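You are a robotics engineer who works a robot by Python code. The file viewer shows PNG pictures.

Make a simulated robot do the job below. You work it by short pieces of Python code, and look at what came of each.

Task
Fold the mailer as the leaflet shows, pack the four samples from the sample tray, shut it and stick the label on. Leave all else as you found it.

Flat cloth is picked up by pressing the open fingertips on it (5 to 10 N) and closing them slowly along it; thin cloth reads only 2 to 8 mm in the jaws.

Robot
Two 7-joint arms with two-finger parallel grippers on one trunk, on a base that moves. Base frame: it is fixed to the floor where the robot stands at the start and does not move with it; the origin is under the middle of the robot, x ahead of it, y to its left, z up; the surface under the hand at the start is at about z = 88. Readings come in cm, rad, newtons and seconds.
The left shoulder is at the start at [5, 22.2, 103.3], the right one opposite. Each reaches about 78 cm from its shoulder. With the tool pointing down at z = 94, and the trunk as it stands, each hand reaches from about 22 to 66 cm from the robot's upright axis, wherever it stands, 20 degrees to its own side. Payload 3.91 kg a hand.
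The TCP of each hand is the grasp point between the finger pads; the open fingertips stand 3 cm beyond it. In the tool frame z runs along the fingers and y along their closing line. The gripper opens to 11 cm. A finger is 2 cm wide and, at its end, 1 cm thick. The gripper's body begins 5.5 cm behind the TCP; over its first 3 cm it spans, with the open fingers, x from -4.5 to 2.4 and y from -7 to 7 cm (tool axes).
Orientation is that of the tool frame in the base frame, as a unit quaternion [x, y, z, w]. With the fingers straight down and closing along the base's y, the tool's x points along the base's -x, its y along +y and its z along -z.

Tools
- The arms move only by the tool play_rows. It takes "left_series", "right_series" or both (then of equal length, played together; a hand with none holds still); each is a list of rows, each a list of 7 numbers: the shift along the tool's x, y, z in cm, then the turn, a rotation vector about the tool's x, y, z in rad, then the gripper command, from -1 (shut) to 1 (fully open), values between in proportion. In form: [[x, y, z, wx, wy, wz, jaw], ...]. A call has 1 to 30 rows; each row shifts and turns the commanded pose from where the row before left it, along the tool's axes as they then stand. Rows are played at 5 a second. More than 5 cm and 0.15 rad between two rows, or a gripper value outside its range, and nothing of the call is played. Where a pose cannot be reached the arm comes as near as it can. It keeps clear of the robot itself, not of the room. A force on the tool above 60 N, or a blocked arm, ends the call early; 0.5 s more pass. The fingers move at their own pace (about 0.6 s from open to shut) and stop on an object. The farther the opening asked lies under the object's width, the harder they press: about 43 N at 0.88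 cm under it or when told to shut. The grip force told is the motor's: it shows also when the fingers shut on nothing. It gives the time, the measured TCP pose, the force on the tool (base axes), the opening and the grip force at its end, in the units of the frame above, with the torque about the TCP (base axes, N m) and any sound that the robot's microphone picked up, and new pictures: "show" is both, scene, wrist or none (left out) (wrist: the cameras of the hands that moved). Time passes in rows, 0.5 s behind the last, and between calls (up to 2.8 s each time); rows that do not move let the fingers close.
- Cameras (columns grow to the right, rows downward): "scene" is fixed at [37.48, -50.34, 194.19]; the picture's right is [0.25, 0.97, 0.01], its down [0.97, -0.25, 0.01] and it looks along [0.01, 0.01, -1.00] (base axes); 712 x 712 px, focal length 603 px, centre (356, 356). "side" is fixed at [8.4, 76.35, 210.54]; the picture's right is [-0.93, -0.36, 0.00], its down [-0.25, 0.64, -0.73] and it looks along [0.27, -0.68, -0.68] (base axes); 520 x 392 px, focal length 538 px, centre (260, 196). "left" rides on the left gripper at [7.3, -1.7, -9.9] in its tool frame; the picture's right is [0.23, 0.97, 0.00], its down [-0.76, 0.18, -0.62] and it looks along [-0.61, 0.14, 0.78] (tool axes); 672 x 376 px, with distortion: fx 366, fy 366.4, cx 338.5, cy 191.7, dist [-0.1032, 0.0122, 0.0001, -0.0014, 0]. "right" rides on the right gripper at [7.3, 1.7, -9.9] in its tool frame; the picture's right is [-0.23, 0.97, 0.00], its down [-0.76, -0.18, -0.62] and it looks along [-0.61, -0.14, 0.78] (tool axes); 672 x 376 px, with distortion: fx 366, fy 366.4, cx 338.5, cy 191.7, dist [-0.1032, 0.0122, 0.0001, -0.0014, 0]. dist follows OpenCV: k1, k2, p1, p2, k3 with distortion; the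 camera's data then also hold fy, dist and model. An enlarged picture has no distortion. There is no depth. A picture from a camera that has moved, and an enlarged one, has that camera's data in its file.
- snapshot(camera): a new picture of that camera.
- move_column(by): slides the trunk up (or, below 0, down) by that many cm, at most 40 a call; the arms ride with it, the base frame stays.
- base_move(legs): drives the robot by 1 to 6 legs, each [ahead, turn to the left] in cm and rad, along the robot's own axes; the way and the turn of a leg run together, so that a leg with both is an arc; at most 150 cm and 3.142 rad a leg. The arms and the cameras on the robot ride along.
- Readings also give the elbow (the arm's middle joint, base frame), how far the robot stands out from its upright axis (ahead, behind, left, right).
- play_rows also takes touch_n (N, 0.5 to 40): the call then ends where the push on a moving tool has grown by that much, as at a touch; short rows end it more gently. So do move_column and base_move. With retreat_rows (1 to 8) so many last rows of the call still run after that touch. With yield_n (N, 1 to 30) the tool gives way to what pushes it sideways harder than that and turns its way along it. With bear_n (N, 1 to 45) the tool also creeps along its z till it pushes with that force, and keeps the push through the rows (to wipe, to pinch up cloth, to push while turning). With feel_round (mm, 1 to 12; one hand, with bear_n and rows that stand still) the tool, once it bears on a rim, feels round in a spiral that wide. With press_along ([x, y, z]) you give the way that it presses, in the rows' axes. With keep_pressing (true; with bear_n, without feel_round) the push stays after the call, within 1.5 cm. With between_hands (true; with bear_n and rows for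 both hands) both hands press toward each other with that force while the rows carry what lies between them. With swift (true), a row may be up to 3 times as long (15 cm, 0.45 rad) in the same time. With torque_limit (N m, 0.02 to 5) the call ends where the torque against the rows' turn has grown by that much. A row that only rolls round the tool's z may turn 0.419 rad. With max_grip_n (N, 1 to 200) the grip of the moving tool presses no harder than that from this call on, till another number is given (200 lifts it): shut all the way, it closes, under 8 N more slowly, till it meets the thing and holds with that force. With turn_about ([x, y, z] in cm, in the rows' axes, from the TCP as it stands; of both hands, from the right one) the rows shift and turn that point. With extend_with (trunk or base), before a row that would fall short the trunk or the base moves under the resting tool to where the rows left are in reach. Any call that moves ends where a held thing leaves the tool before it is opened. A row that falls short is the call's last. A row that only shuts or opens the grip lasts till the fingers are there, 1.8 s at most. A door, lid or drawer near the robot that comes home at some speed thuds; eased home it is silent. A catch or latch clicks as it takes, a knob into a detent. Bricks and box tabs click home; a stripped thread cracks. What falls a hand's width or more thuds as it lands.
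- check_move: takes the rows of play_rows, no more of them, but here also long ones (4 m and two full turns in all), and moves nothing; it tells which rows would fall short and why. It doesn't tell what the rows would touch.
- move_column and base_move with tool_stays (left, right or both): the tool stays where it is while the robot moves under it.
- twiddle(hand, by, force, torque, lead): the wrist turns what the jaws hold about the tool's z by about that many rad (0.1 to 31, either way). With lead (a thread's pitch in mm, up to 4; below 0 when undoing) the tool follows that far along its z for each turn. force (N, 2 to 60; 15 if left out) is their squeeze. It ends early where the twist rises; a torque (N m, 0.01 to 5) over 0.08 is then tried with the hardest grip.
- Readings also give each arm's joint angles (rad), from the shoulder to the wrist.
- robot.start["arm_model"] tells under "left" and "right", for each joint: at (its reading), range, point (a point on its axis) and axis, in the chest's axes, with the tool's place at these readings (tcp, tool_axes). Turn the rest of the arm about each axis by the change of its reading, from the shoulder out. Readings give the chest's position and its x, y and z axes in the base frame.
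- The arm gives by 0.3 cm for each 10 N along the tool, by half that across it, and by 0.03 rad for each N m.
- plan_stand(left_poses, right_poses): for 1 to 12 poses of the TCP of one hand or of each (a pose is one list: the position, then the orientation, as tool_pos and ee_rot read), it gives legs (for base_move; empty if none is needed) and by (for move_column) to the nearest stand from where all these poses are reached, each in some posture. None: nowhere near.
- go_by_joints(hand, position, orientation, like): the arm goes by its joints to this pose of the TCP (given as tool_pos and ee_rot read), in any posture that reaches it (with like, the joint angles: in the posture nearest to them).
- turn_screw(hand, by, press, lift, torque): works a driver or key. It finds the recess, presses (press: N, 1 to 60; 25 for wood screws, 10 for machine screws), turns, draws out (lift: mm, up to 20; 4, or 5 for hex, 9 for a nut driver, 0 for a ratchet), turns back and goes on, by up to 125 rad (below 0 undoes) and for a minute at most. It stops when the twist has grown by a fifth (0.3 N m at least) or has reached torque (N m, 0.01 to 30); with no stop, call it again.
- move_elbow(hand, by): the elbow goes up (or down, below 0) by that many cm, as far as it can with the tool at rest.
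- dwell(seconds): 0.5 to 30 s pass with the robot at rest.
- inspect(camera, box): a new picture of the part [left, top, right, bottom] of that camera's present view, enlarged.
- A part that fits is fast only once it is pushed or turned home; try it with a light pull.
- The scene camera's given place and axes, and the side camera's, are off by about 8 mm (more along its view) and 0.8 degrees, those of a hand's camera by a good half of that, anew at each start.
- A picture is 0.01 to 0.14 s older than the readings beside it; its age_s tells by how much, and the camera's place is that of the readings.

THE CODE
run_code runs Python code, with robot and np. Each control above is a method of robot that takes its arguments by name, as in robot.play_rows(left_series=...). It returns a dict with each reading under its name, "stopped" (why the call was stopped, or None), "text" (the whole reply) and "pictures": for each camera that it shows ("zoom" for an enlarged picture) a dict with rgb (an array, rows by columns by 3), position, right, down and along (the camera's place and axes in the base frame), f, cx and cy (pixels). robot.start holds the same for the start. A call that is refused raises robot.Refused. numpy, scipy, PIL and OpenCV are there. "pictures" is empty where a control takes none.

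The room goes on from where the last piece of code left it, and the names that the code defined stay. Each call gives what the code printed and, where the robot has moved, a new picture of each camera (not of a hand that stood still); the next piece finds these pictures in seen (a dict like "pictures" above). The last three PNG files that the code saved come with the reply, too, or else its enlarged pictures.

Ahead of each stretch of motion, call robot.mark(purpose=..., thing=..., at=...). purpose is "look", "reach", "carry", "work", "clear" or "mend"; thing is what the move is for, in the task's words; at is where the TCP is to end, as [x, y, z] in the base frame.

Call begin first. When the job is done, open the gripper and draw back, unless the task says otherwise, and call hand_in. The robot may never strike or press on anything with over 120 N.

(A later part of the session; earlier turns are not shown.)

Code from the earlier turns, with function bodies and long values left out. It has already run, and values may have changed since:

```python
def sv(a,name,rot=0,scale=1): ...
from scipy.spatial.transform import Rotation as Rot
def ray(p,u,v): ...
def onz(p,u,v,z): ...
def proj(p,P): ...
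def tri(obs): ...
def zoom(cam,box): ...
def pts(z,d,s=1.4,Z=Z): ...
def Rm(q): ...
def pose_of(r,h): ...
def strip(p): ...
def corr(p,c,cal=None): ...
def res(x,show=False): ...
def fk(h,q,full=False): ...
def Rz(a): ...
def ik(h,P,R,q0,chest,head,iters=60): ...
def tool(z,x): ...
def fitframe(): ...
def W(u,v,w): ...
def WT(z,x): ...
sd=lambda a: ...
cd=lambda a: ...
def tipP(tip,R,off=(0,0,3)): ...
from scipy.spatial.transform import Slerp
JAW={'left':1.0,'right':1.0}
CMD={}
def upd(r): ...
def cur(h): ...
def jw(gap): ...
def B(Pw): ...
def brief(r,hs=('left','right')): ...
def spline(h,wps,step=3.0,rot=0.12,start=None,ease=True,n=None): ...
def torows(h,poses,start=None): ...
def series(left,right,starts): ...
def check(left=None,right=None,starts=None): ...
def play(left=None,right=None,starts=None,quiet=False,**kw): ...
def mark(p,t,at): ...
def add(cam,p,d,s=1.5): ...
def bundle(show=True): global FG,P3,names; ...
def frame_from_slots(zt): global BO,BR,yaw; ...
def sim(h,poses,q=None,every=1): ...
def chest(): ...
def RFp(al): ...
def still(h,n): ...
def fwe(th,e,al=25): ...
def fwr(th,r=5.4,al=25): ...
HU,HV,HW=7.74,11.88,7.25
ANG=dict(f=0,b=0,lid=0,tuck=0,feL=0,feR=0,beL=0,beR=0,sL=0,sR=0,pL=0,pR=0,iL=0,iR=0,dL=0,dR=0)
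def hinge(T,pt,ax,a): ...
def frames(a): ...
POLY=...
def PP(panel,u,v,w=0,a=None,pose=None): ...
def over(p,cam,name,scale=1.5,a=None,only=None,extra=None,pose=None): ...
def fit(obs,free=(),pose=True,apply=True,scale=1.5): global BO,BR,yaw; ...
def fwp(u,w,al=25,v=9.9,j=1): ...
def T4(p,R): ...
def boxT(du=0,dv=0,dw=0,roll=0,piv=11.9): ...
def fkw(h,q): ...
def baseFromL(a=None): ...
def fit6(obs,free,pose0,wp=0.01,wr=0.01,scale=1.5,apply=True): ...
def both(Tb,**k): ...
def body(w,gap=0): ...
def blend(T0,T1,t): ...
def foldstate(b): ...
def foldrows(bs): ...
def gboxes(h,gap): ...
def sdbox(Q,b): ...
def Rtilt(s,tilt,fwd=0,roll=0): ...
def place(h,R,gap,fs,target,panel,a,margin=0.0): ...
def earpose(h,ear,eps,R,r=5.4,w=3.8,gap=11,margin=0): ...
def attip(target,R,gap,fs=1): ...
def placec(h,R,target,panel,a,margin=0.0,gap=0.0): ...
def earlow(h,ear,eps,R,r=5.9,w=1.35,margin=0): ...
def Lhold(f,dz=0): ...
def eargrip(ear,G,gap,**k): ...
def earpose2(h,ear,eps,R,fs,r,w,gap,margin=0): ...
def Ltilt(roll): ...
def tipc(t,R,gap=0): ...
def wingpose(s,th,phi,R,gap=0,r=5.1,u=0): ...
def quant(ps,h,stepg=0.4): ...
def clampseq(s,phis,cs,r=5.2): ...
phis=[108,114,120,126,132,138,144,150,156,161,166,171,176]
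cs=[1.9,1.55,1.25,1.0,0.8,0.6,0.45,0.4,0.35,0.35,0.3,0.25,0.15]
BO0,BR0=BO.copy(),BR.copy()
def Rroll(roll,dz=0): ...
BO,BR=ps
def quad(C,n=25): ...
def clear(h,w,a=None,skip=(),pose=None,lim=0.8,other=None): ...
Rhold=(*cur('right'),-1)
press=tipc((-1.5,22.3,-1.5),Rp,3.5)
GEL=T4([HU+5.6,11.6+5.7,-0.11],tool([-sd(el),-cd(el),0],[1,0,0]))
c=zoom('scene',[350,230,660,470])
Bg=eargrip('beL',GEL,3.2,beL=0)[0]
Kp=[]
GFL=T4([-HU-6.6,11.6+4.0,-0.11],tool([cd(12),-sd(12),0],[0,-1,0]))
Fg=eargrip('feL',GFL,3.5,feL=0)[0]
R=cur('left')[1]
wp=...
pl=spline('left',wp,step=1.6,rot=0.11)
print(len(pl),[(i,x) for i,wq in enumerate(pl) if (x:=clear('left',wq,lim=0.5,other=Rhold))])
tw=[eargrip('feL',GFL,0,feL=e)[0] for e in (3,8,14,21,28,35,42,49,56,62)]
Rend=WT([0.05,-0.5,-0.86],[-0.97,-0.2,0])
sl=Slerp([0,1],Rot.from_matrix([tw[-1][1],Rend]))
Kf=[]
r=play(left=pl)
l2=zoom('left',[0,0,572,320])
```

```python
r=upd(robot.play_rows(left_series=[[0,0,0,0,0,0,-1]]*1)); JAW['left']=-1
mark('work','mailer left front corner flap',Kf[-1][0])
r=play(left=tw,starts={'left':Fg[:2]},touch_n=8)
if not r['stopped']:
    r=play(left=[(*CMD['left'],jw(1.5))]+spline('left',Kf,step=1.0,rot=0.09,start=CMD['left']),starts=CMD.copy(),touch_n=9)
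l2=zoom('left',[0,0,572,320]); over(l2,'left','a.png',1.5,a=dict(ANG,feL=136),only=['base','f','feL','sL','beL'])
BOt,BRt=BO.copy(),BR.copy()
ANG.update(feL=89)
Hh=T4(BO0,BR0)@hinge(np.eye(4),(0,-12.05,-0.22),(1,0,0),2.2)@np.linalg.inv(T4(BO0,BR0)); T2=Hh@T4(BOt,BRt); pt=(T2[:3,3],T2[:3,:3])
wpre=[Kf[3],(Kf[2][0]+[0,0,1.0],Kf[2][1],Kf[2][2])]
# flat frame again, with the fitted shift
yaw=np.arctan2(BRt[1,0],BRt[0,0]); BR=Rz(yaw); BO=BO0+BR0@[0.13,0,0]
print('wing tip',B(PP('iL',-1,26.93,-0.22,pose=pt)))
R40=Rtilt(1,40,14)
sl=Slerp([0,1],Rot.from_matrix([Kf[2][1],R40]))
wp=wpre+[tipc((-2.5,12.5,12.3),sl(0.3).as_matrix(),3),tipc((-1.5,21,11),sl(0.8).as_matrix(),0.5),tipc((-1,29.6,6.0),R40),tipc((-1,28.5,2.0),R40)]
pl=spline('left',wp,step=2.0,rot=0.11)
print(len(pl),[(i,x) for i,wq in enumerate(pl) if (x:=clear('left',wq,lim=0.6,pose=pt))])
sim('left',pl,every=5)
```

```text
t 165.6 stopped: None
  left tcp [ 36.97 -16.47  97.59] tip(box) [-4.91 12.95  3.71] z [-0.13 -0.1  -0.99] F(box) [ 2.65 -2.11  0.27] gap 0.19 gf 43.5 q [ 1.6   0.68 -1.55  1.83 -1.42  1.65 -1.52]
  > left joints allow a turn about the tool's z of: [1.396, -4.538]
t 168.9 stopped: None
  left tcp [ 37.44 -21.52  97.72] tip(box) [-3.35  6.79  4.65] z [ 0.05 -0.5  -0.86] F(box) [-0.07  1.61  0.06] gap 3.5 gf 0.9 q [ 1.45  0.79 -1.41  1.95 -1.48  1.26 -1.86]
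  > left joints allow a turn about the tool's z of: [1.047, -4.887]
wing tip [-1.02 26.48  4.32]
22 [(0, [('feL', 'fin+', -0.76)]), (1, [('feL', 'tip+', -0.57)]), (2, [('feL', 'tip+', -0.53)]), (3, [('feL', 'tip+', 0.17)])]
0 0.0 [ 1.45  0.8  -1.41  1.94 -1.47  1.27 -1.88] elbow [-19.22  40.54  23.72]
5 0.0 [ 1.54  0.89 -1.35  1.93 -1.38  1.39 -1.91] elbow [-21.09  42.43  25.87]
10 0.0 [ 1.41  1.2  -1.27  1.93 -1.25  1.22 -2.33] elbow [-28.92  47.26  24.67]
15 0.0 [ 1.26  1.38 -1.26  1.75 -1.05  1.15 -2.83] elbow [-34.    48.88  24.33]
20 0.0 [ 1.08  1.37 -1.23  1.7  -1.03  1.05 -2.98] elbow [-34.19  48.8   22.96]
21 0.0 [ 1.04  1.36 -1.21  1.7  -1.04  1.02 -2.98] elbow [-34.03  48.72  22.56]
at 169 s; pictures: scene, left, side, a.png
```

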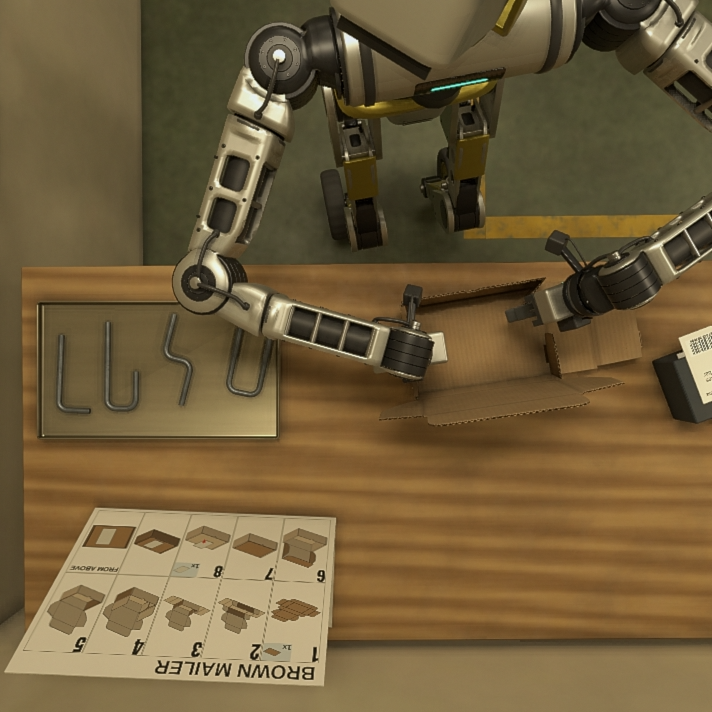

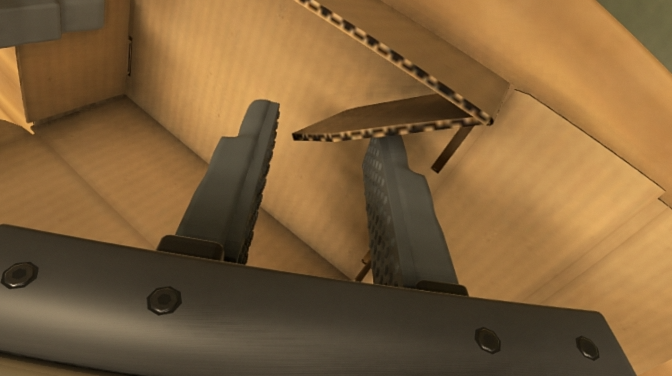

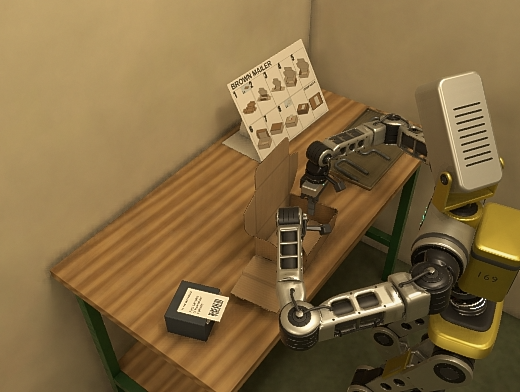

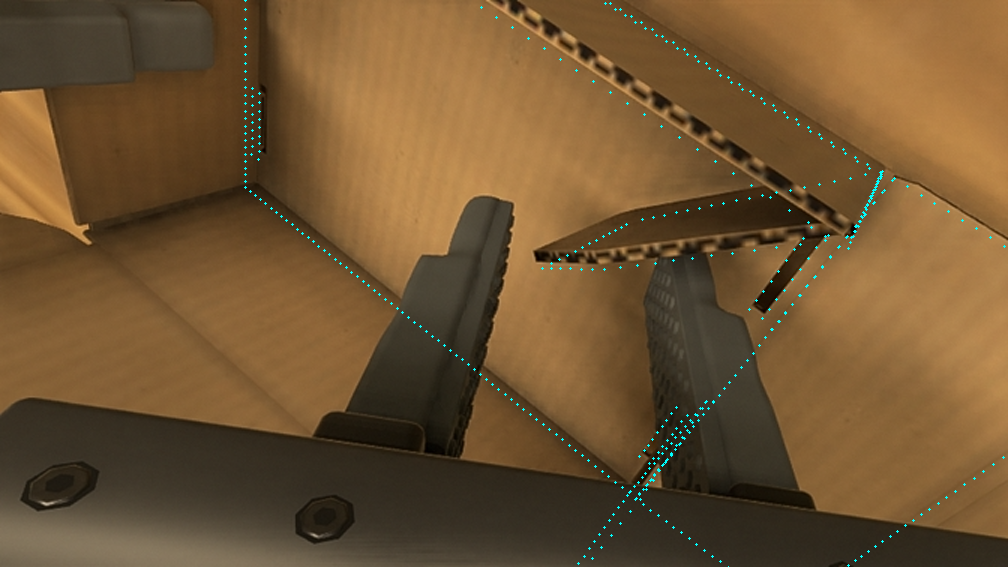

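```python
for ro in (-14,14):
    R_=Rtilt(1,40,14,ro); q=ik('left',*tipc((-1,28.5,2.0),R_)[:2],[1.2,1.3,-1.2,1.7,-1,1.1,-2.8],*chest(),200); print(ro,q[0],q[1],BR.T@R_[:,1])
    if q[0][6]>-2.85: R40=R_
sl=Slerp([0,1],Rot.from_matrix([Kf[2][1],R40]))
wp=wpre+[tipc((-2.5,12.5,12.3),sl(0.3).as_matrix(),3),tipc((-1.5,21,11),sl(0.8).as_matrix(),0.5),tipc((-1,29.4,6.0),R40),tipc((-1,28.3,2.0),R40)]
pl=spline('left',wp,step=2.0,rot=0.11)
print(len(pl),[(i,x) for i,wq in enumerate(pl) if (x:=clear('left',wq,lim=0.6,pose=pt))][4:])
n=len(pl); pr=[Rroll(6.5+2.2*np.clip((i-6)/(n-9),0,1),-0.15)[0] for i in range(n)]
mark('reach','mailer left side wall',pl[-1][0])
r=play(left=pl,right=pr,starts={'right':CMD['right']})
l2=zoom('left',[0,0,572,320]); over(l2,'left','a.png',1.5,pose=pt,only=['base','feL','sL','beL','iL'])
```

```text
-14 [ 1.1   1.36 -1.28  1.7  -1.03  1.01 -2.75] 1.461953670137289e-06 [-0.23  0.71 -0.67]
14 [ 0.26  0.69  0.19  1.73 -1.75  1.76 -2.98] 0.1523473150223306 [ 0.23  0.78 -0.58]
22 []
t 173.8 stopped: None
  left tcp [41.56  0.62 92.26] tip(box) [-1.2  27.94  1.53] z [ 0.23 -0.62 -0.74] F(box) [ 0.02 -0.2  -0.3 ] gap 0.01 gf 33.4 q [ 1.15  1.37 -1.32  1.72 -1.02  1.02 -2.73]
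  right tcp [ 38.89 -41.66  93.93] tip(box) [  0.05 -12.09   2.46] z [-0.    0.14 -0.99] F(box) [ 0.21 -0.98  7.5 ] gap 0.86 gf 43.1 q [ 1.37  0.64 -1.34  1.76 -1.65  1.58 -2.02]
  > left joints allow a turn about the tool's z of: [0.175, -5.76]
  > right joints allow a turn about the tool's z of: [5.061, -0.873]
at 174 s; pictures: scene, left, side, a.png
```

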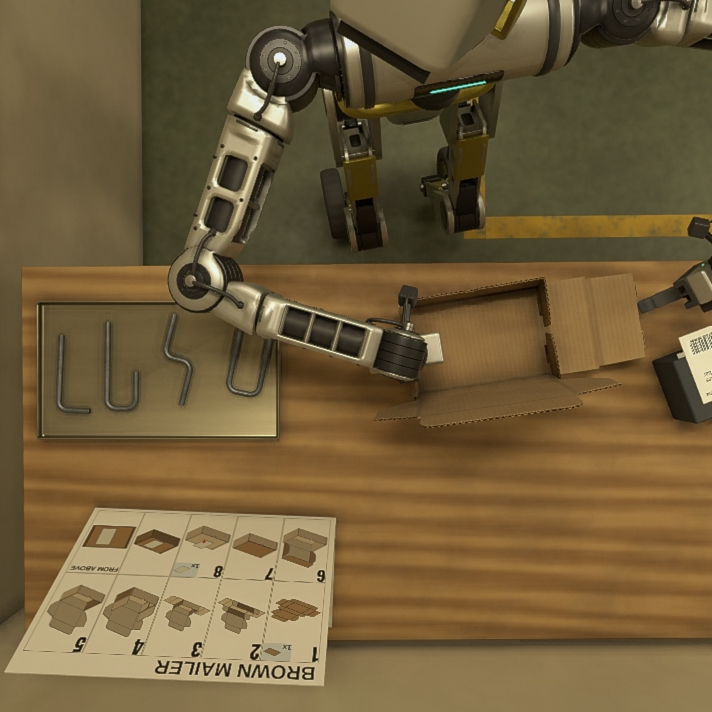

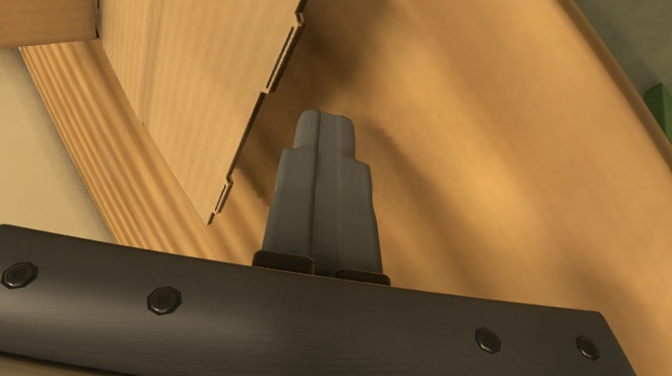

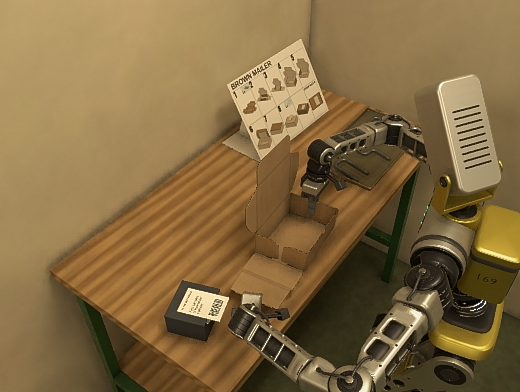

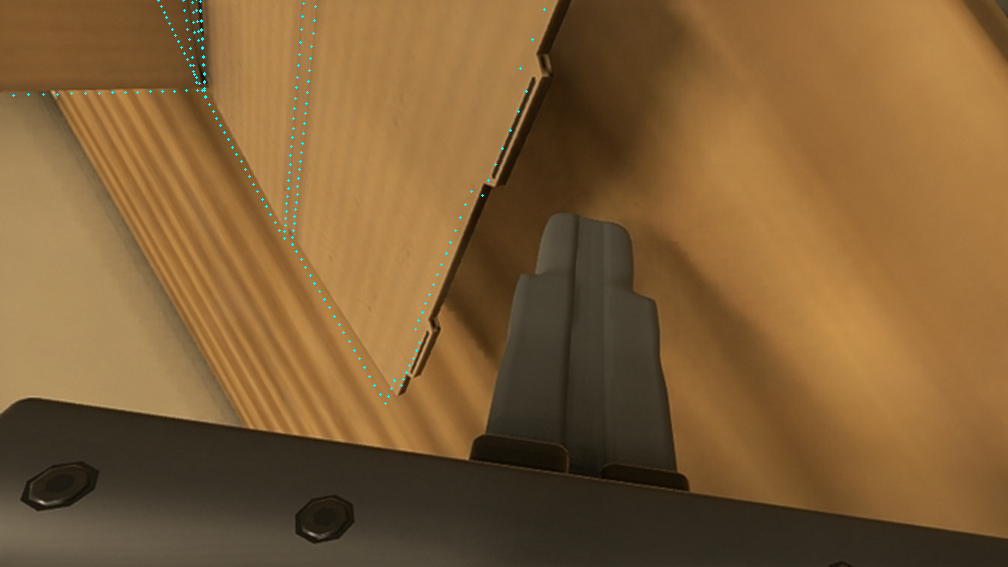

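```python
ANG.update(sL=0)
sl=Slerp([0,1],Rot.from_matrix([R40,Rtilt(1,40)]))
KW=[]
for th,t in ((22,0.1),(30,0.25),(40,0.5),(50,0.75),(60,1),(70,1),(80,1),(88,1)):
    wq,a_=wingpose(1,th,0,sl(t).as_matrix(),u=-1+t); KW.append(wq); print(th,B(wq[0]+2.8*wq[1][:,2]),clear('left',wq,a_,other=Rhold,lim=0.3))
mark('work','mailer left side wall',KW[-1][0])
r=play(left=spline('left',[tipc((-0.8,25.9,1.9),R40)],step=0.9),touch_n=5)
Rflat=Rroll(-1.5,-0.2)[0]
pr=spline('right',[Rflat],n=7,start=CMD['right']); pl=spline('left',KW[:2],n=7)
r=play(right=pr,left=pl,starts={'right':CMD['right']}); print(r['right_ft_torque'])
r=play(left=spline('left',KW[2:],step=1.2),touch_n=8)
ANG['sL']=86
l2=zoom('left',[0,0,572,320]); over(l2,'left','a.png',1.5,only=['base','sL','iL'])
c=zoom('scene',[400,250,600,450]); over(c,'scene','c.png',1.4,only=['base','f','b','sL','beL','feL','iL'])
```

```text
22 [-0.67 25.32  3.32] [('iL', 'tip-', -0.19)]
30 [-0.56 24.42  5.21] [('iL', 'tip-', -0.15)]
40 [-0.37 22.93  7.37] [('iL', 'tip-', -0.1)]
50 [-0.31 21.11  9.23] [('iL', 'tip-', -0.05)]
60 [-0.   19.26 10.56] [('iL', 'tip-', 0.0)]
70 [-0.   17.21 11.54] [('iL', 'tip-', 0.0)]
80 [-0.   15.02 12.16] [('iL', 'tip-', 0.0)]
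88 [-0.   13.2  12.37] [('iL', 'tip-', 0.0)]
t 175.5 stopped: stopped in row 4 (left hand): the force on the tool changed by as much as was asked; the commanded pose now lies on the row's line, as far along as the tool got
  left tcp [41.74 -1.21 92.69] tip(box) [-0.79 26.14  1.96] z [ 0.24 -0.62 -0.74] F(box) [0.27 0.33 0.5 ] gap 0.01 gf 33.2 q [ 1.16  1.35 -1.31  1.76 -1.06  0.99 -2.66]
  > left joints allow a turn about the tool's z of: [0.349, -5.76]
  > stopped in row 4 (left hand): the force on the tool changed by as much as was asked; the commanded pose now lies on the row's line, as far along as the tool got
t 177.3 stopped: None
  left tcp [42.02 -3.05 95.79] tip(box) [-0.48 24.31  5.04] z [ 0.19 -0.63 -0.75] F(box) [-0.39  1.77 -0.2 ] gap 0.01 gf 33.6 q [ 1.22  1.29 -1.28  1.75 -1.07  1.11 -2.62]
  right tcp [ 38.99 -40.73  94.09] tip(box) [  0.04 -11.62   2.59] z [-0.   -0.02 -1.  ] F(box) [-0.22 -1.63  3.4 ] gap 0.86 gf 43.2 q [ 1.42  0.53 -1.41  1.71 -1.69  1.69 -1.95]
  > left joints allow a turn about the tool's z of: [0.349, -5.76]
  > right joints allow a turn about the tool's z of: [4.887, -1.047]
[0.64, -0.23, 0.0]
t 183.3 stopped: None
  left tcp [ 41.85 -14.34 103.04] tip(box) [-0.   13.05 12.24] z [-0.01 -0.64 -0.77] F(box) [-1.02  0.09  0.5 ] gap 0.01 gf 33.6 q [ 1.4   0.96 -1.23  1.71 -1.11  1.33 -2.45]
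  > left joints allow a turn about the tool's z of: [0.524, -5.934]
at 183 s; pictures: scene, right, left, side, a.png, c.png
```

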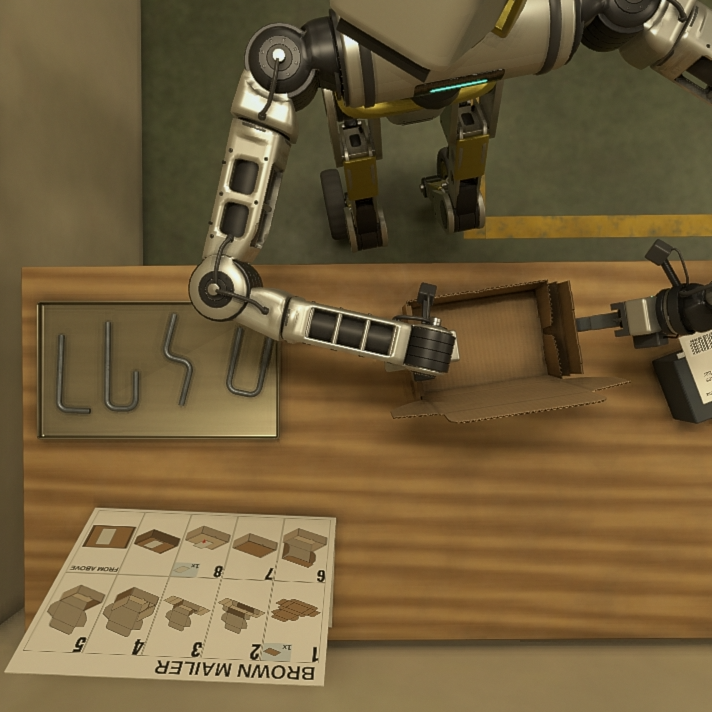

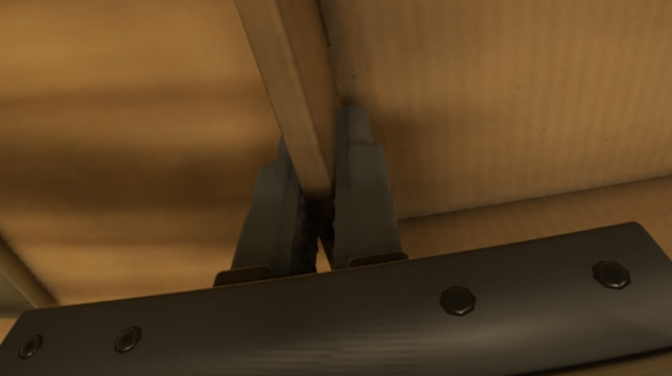

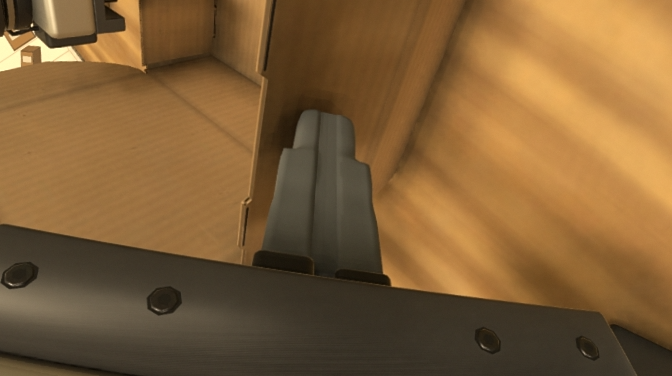

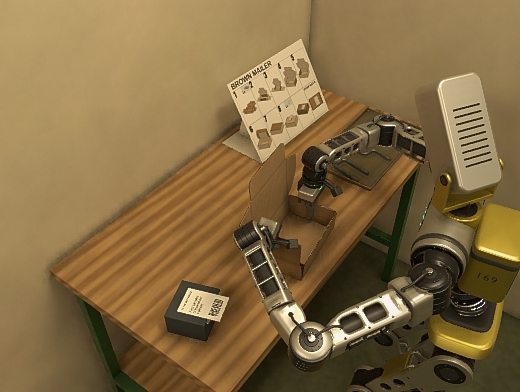

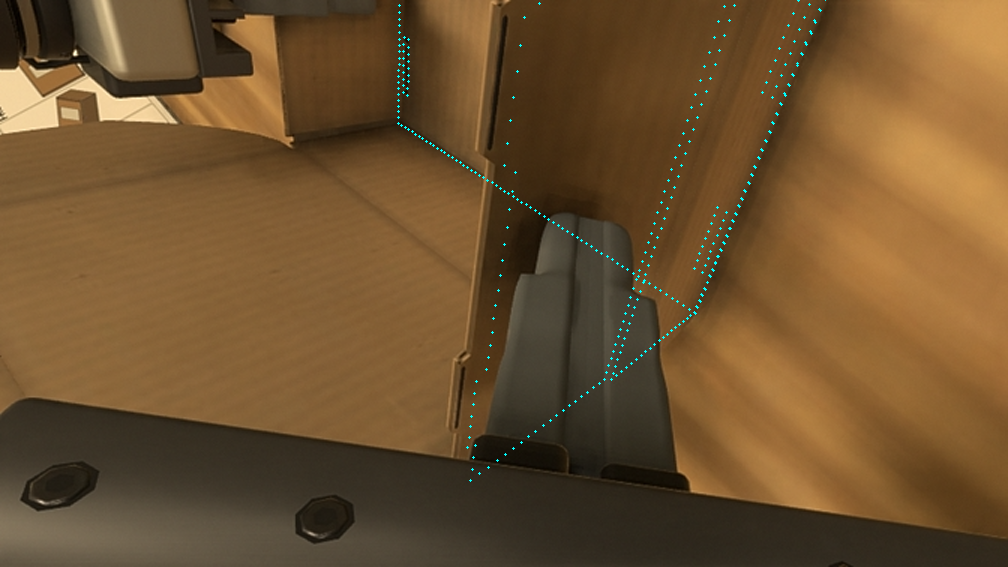

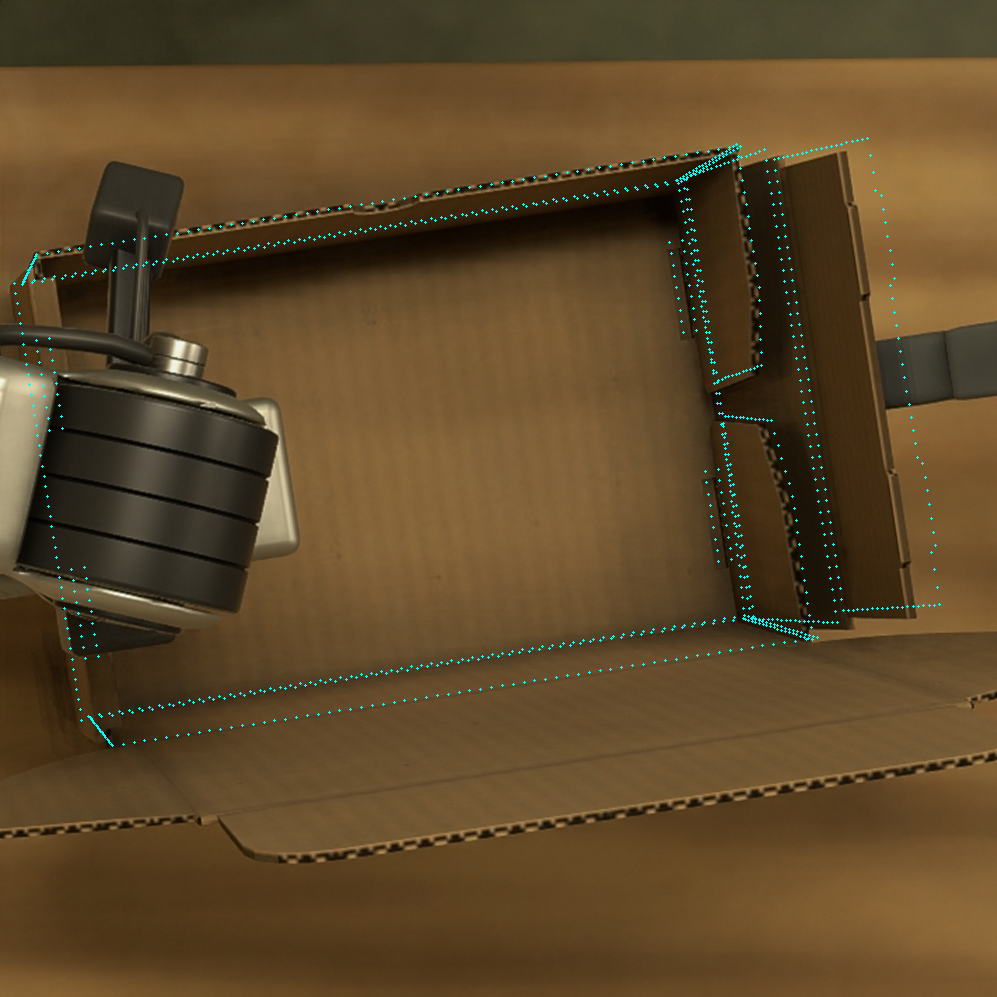

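```python
KA=[]
for phi,tl,g in ((8,38,0),(22,33,1.5),(38,27,3),(55,20,4.5),(72,13,6),(88,7,7.5),(102,3,8)):
    wq,a_=wingpose(1,90,phi,Rtilt(1,tl),gap=g,r=5.2); KA.append(wq)
mark('work','mailer left inner wall',W(0,11.6,5.4))
r=play(left=quant(spline('left',KA,step=1.0,rot=0.07),'left'),touch_n=12)
KB=clampseq(1,phis,cs)
KB=[(np.r_[k[0][:2],max(k[0][2],BO[2]+5.5)],k[1],k[2]) for k in KB]
if not r['stopped']: r=play(left=KB[:10])
ANG.update(sL=90,pL=80,iL=80)
l2=zoom('left',[0,0,572,320]); over(l2,'left','a.png',1.5,only=['base','sL','iL'])
```

```text
t 187.0 stopped: None
  left tcp [ 41.33 -19.02  97.79] tip(box) [ 0.03 10.12  6.29] z [ 0.01 -0.05 -1.  ] F(box) [-0.85 -0.5   1.8 ] gap 7.99 gf 0.1 q [ 1.58  0.6  -1.5   1.72 -1.53  1.6  -2.05]
  > left joints allow a turn about the tool's z of: [0.873, -5.061]
t 189.3 stopped: None
  left tcp [ 41.37 -18.28  93.97] tip(box) [-0.03 10.97  2.47] z [ 0.   -0.01 -1.  ] F(box) [ 0.58 -2.55  0.7 ] gap 3.04 gf 1.2 q [ 1.52  0.6  -1.55  1.71 -1.61  1.56 -2.06]
  > left joints allow a turn about the tool's z of: [0.873, -5.061]
at 189 s; pictures: scene, left, side, a.png
```

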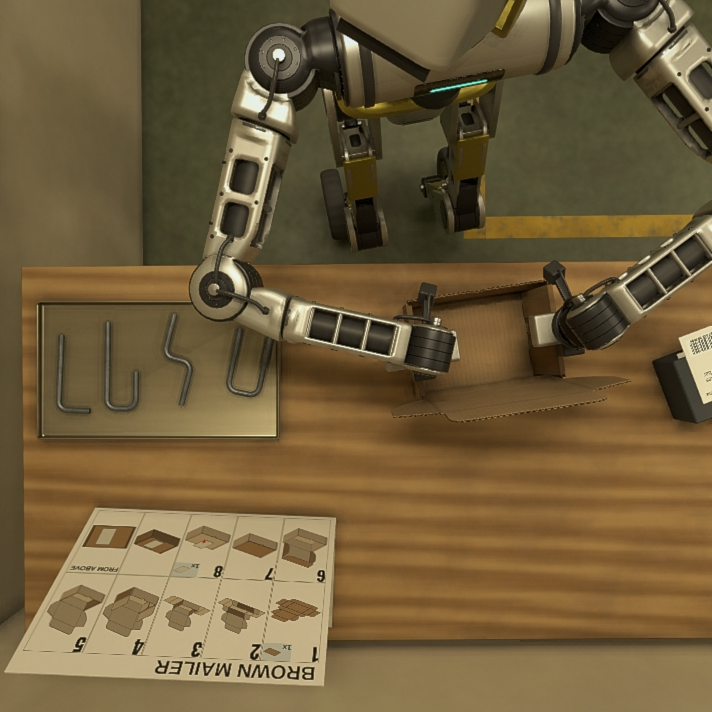

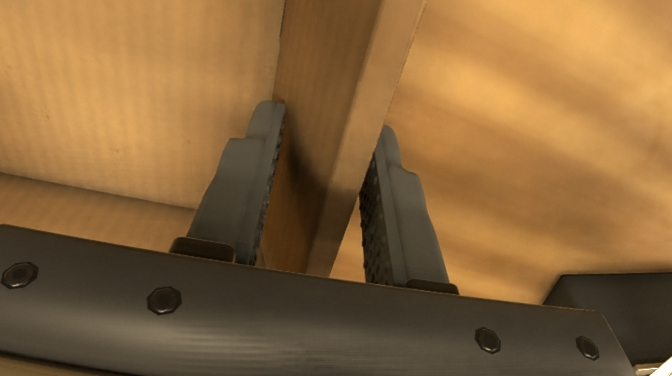

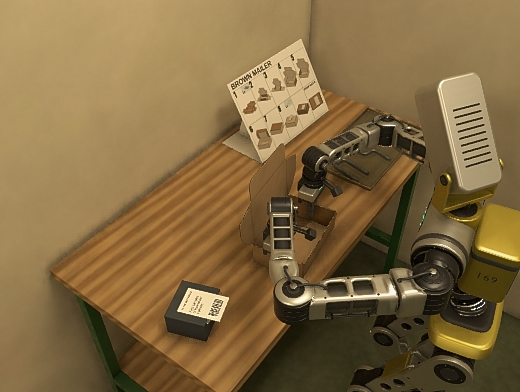

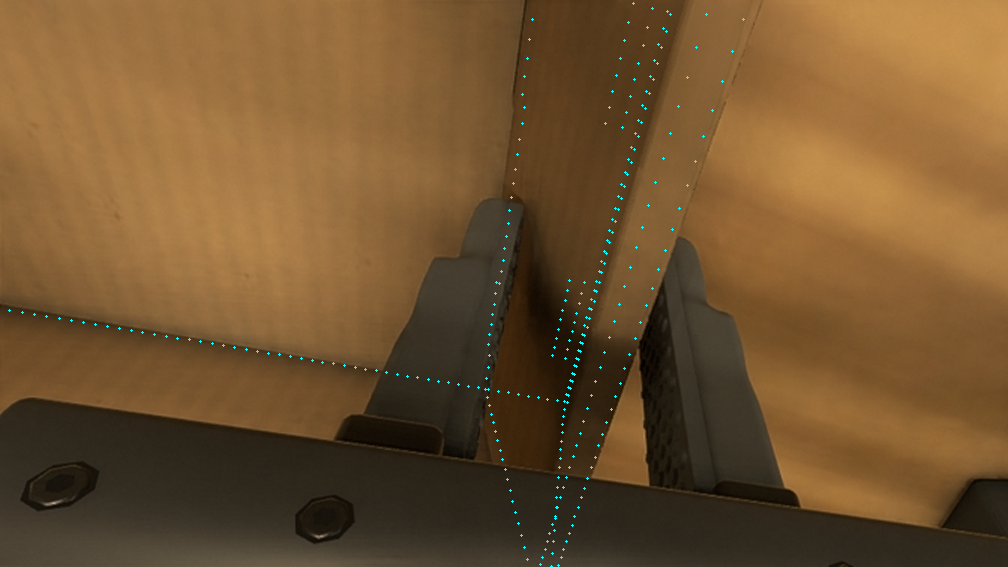

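```python
import inspect as _ins
print([ (B(k[0]).round(2), round((k[2]+1)*5.5,2)) for k in KB])
print(ANG)
print(POLY)
```

```text
[(array([-0.  , 10.18,  8.96]), 7.6), (array([ 0.  , 10.09,  8.42]), 7.09), (array([-0.  , 10.05,  7.9 ]), 6.57), (array([ 0.  , 10.05,  7.4 ]), 6.05), (array([ 0.  , 10.11,  6.94]), 5.53), (array([ 0.  , 10.19,  6.52]), 4.97), (array([ 0.  , 10.32,  6.13]), 4.42), (array([-0.  , 10.52,  5.79]), 3.93), (array([ 0.  , 10.73,  5.5 ]), 3.41), (array([-0.  , 10.93,  5.5 ]), 3.0), (array([ 0.  , 11.12,  5.5 ]), 2.52), (array([-0.  , 11.32,  5.5 ]), 2.03), (array([ 0.  , 11.49,  5.5 ]), 1.48)]
{'f': 87, 'b': 86, 'lid': -1.5, 'tuck': 0, 'feL': 89, 'feR': 90, 'beL': 89, 'beR': 90, 'sL': 90, 'sR': 90, 'pL': 80, 'pR': 90, 'iL': 80, 'iR': 90, 'dL': 0, 'dR': 0}
{'base': [[(-7.74, -11.88), (-7.74, 11.88), (7.74, 11.88), (7.74, -11.88)], [(2.46, 10.97), (2.46, 11.43), (5.64, 11.43), (5.64, 10.97)], [(-2.46, 10.97), (-2.46, 11.43), (-5.64, 11.43), (-5.64, 10.97)], [(2.46, -10.97), (2.46, -11.43), (5.64, -11.43), (5.64, -10.97)], [(-2.46, -10.97), (-2.46, -11.43), (-5.64, -11.43), (-5.64, -10.97)]], 'f': [[(-7.74, -11.6), (-7.74, 11.6), (-14.96, 11.6), (-14.96, -11.6)]], 'b': [[(7.74, -11.6), (7.74, 11.6), (15.03, 11.6), (15.03, -11.6)]], 'lid': [[(15.03, -10.78), (15.03, 10.78), (29.97, 10.78), (29.97, -10.78)]], 'tuck': [[(29.97, -10.25), (29.97, 10.25), (34.6, 10.25), (36, 9.7), (36.6, 8.3), (36.6, -8.3), (36, -9.7), (34.6, -10.25)]], 'feL': [[(-7.98, 11.6), (-7.98, 18.37), (-8.36, 18.76), (-13.15, 18.76), (-14.43, 16.3), (-14.82, 11.6)]], 'beL': [[(7.98, 11.6), (7.98, 18.37), (8.36, 18.76), (13.15, 18.76), (14.43, 16.3), (14.82, 11.6)]], 'sL': [[(-7.79, 11.88), (-7.79, 19.22), (7.79, 19.22), (7.79, 11.88)]], 'pL': [[(-7.38, 19.22), (-7.38, 19.85), (7.38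, 19.85), (7.38, 19.22)]], 'iL': [[(-7.38, 19.85), (-7.08, 26.93), (-5.5, 26.93), (-5.3, 27.25), (-2.8, 27.25), (-2.6, 26.93), (2.6, 26.93), (2.8, 27.25), (5.3, 27.25), (5.5, 26.93), (7.08, 26.93), (7.38, 19.85)]], 'dL': [[(15.2, 10.78), (15.45, 11.8), (16.2, 13.2), (17.6, 14.7), (19.4, 16.0), (21.52, 17.08), (27.02, 17.08), (29.25, 10.78)]], 'feR': [[(-7.98, -11.6), (-7.98, -18.37), (-8.36, -18.76), (-13.15, -18.76), (-14.43, -16.3), (-14.82, -11.6)]], 'beR': [[(7.98, -11.6), (7.98, -18.37), (8.36, -18.76), (13.15, -18.76), (14.43, -16.3), (14.82, -11.6)]], 'sR': [[(-7.79, -11.88), (-7.79, -19.22), (7.79, -19.22), (7.79, -11.88)]], 'pR': [[(-7.38, -19.22), (-7.38, -19.85), (7.38, -19.85), (7.38, -19.22)]], 'iR': [[(-7.38, -19.85), (-7.08, -26.93), (-5.5, -26.93), (-5.3, -27.25), (-2.8, -27.25), (-2.6, -26.93), (2.6, -26.93), (2.8, -27.25), (5.3, -27.25), (5.5, -26.93), (7.08, -26.93), (7.38, -19.85)]], 'dR': [[(15.2, -10.78), (15.45, -11.8), (16.2, -13.2), (17.6, -14.7), (19.4, -16.0), (21.52, -17.08), (27.02, -17.08), (29.25, -10.78)]]}
at 189 s; pictures: none, as the robot has not moved
```

```python
R=Rtilt(1,0)
mark('work','left inner wall of the mailer, tabs into slots',W(0,11.6,5.5))
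r=play(left=KB[10:]+[(W(0,11.58,5.5),R,jw(0.9)),(W(0,11.6,5.5),R,jw(0.4)),(W(0,11.6,5.5),R,-1)])
print(r['text'])
```

```text
t 190.8 stopped: None
  left tcp [ 41.39 -17.84  94.17] tip(box) [-0.06 11.44  2.67] z [-0. -0. -1.] F(box) [-0.62 -3.49  6.  ] gap 0.85 gf 41.7 q [ 1.53  0.61 -1.55  1.71 -1.6   1.57 -2.08]
  > left joints allow a turn about the tool's z of: [0.873, -5.061]
time_s: 190.8
left_tool_pos: [41.39, -17.84, 94.17]
left_ee_rot: [0.057, 0.998, -0.001, -0.001]
left_contact_force: [-1.0, -3.4, 6.0]
left_ft_torque: [-0.09, -0.05, -0.24]
left_finger_gap: 0.85
left_gripper_force: 41.7
left_joint angles: [1.529, 0.607, -1.55, 1.71, -1.6, 1.571, -2.075]
left_elbow: [28.52, 8.24, 113.17]
right_tool_pos: [38.99, -40.6, 93.95]
right_ee_rot: [0.059, 0.998, -0.007, -0.001]
right_contact_force: [2.1, 4.5, 2.9]
right_ft_torque: [0.67, -0.14, -0.11]
right_finger_gap: 0.86
right_gripper_force: 43.2
right_joint angles: [1.415, 0.527, -1.412, 1.703, -1.696, 1.681, -1.944]
right_elbow: [24.01, -64.65, 110.5]
left joints allow a turn about the tool's z of: [0.873, -5.061]
trunk travel left (down, up): [-38.4, 9.8]
robot x, y, heading: [-4.95, -26.61, -0.077]
stands out: [49.9, 29.3, 43.6, 41.8]
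chest position: [-4.68, -26.88, 114.12]
chest axes: [[0.9969, -0.0784, 0.0007], [0.0784, 0.9969, 0.0001], [-0.0007, 0.0, 1.0]]
at 191 s; pictures: scene, left, side
```

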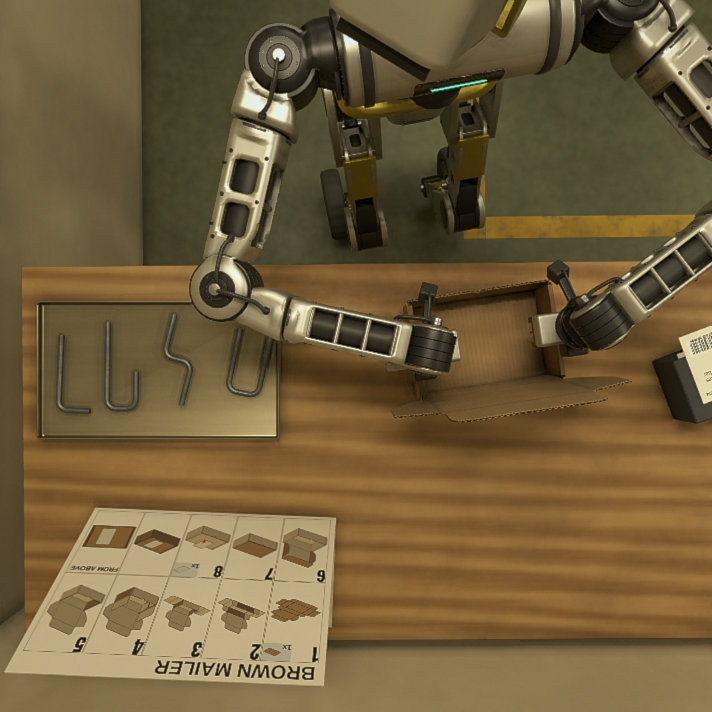

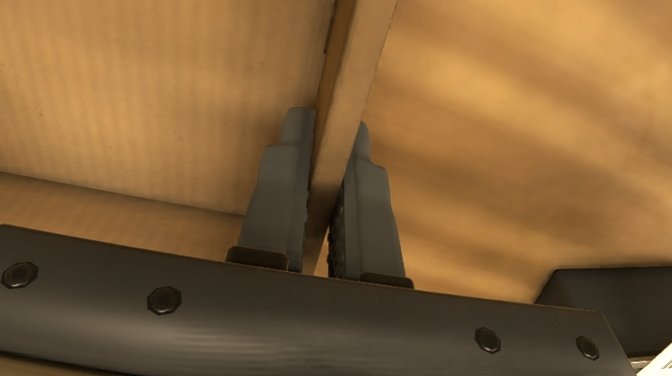

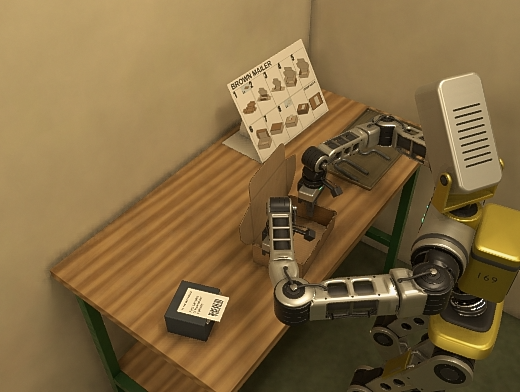

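```python
ANG.update(pL=90,iL=90)
zl=zoom('left',[200,0,460,280]); sv(zl['rgb'],'a.png')
zt=zoom('scene',[25,240,295,510]); sv(zt['rgb'],'b.png')
zf=zoom('scene',[60,490,240,600]); sv(zf['rgb'],'c.png',180,1.5)
print(zt['rgb'].shape,zf['rgb'].shape)
```

```text
(712, 712, 3) (712, 712, 3)
at 191 s; pictures: a.png, b.png, c.png
```

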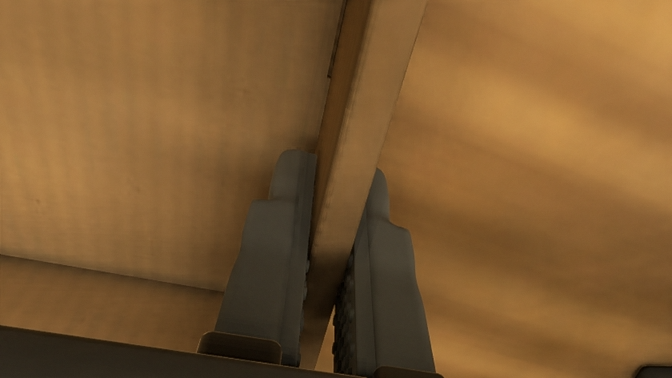

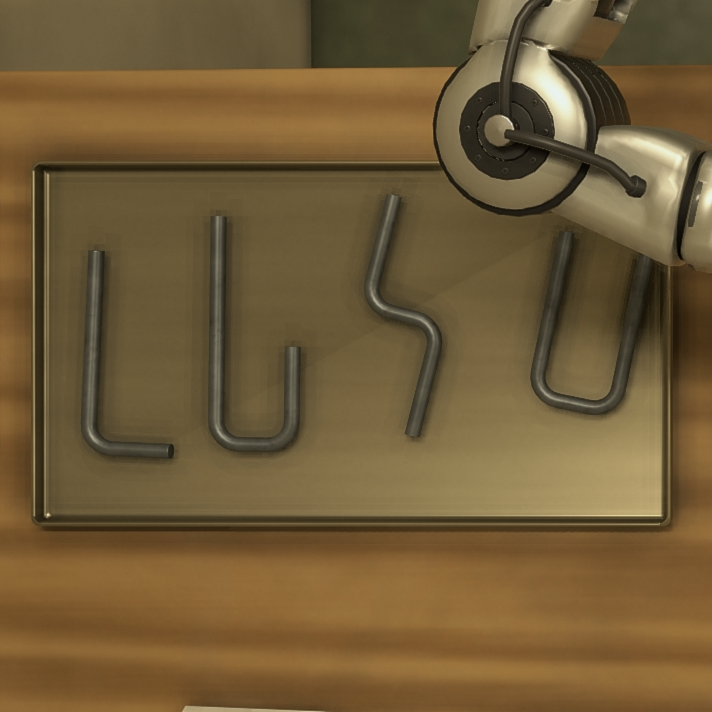

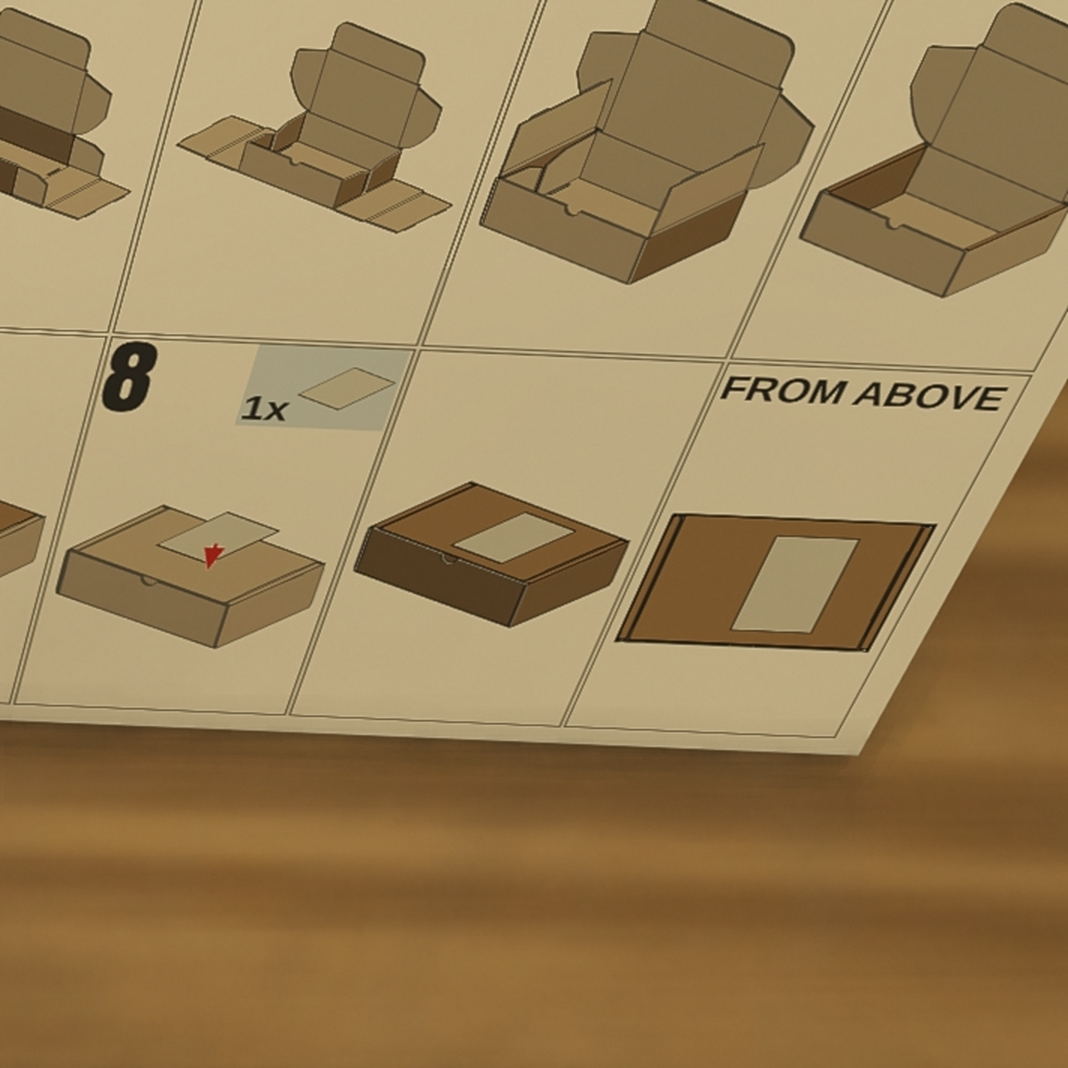

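```python
c=corr(zt,'scene')
BARS={'L':[(96,250),(89.5,447),(172,452)],'J':[(219,215),(215.5,443),(291.5,445),(293,347)],'Z':[(394,196),(370,308),(437,323),(412,436)],'U':[(567,232),(535,397),(613,411),(645,246)]}
BW={}
for k,v in BARS.items():
    P=np.array([onz(c,*q,89.0) for q in v]); BW[k]=P
    L=np.linalg.norm(np.diff(P,axis=0),axis=1); com=((P[1:]+P[:-1])/2*L[:,None]).sum(0)/L.sum()
    print(k,P[:,:2].round(2).tolist(),L.round(2),'com',com.round(2),'dirs',[round(float(np.degrees(np.arctan2(*(d[1::-1])))),1) for d in np.diff(P,axis=0)])
print('tray',[onz(c,*q,89.8)[:2].round(1) for q in [(34,163),(668,160),(671,527),(33,526)]])
print('bar width',np.linalg.norm(onz(c,210.5,300,89)-onz(c,226,300,89)))
zf=zoom('scene',[78,512,146,562]); sv(zf['rgb'],'c.png',180,1.5)
zb=zoom('scene',[380,240,640,440]); sv(zb['rgb'],'b.png',0,1.5)
```

```text
L [[20.53, -99.0], [33.01, -102.78], [34.75, -97.58]] [13.04  5.49] com [  28.88 -100.68   89.  ] dirs [-16.9, 71.6]
J [[20.41, -90.51], [34.92, -94.64], [36.35, -89.8], [30.12, -88.03]] [15.08  5.04  6.48] com [ 30.53 -91.61  89.  ] dirs [-15.9, 73.5, 164.1]
Z [[22.21, -78.98], [28.95, -82.43], [31.05, -78.4], [37.83, -81.93]] [7.57 4.55 7.65] com [ 30.02 -80.43  89.  ] dirs [-27.1, 62.4, -27.5]
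U [[27.47, -68.54], [37.45, -73.4], [39.67, -68.66], [29.7, -63.8]] [11.1   5.24 11.09] com [ 34.53 -69.07  89.  ] dirs [-26.0, 64.9, 154.0]
tray [array([  14.1, -101.1]), array([ 24.7, -60.8]), array([ 48. , -66.8]), array([  37.1, -107.3])]
bar width 1.0282951641868932
at 191 s; pictures: c.png, b.png
```

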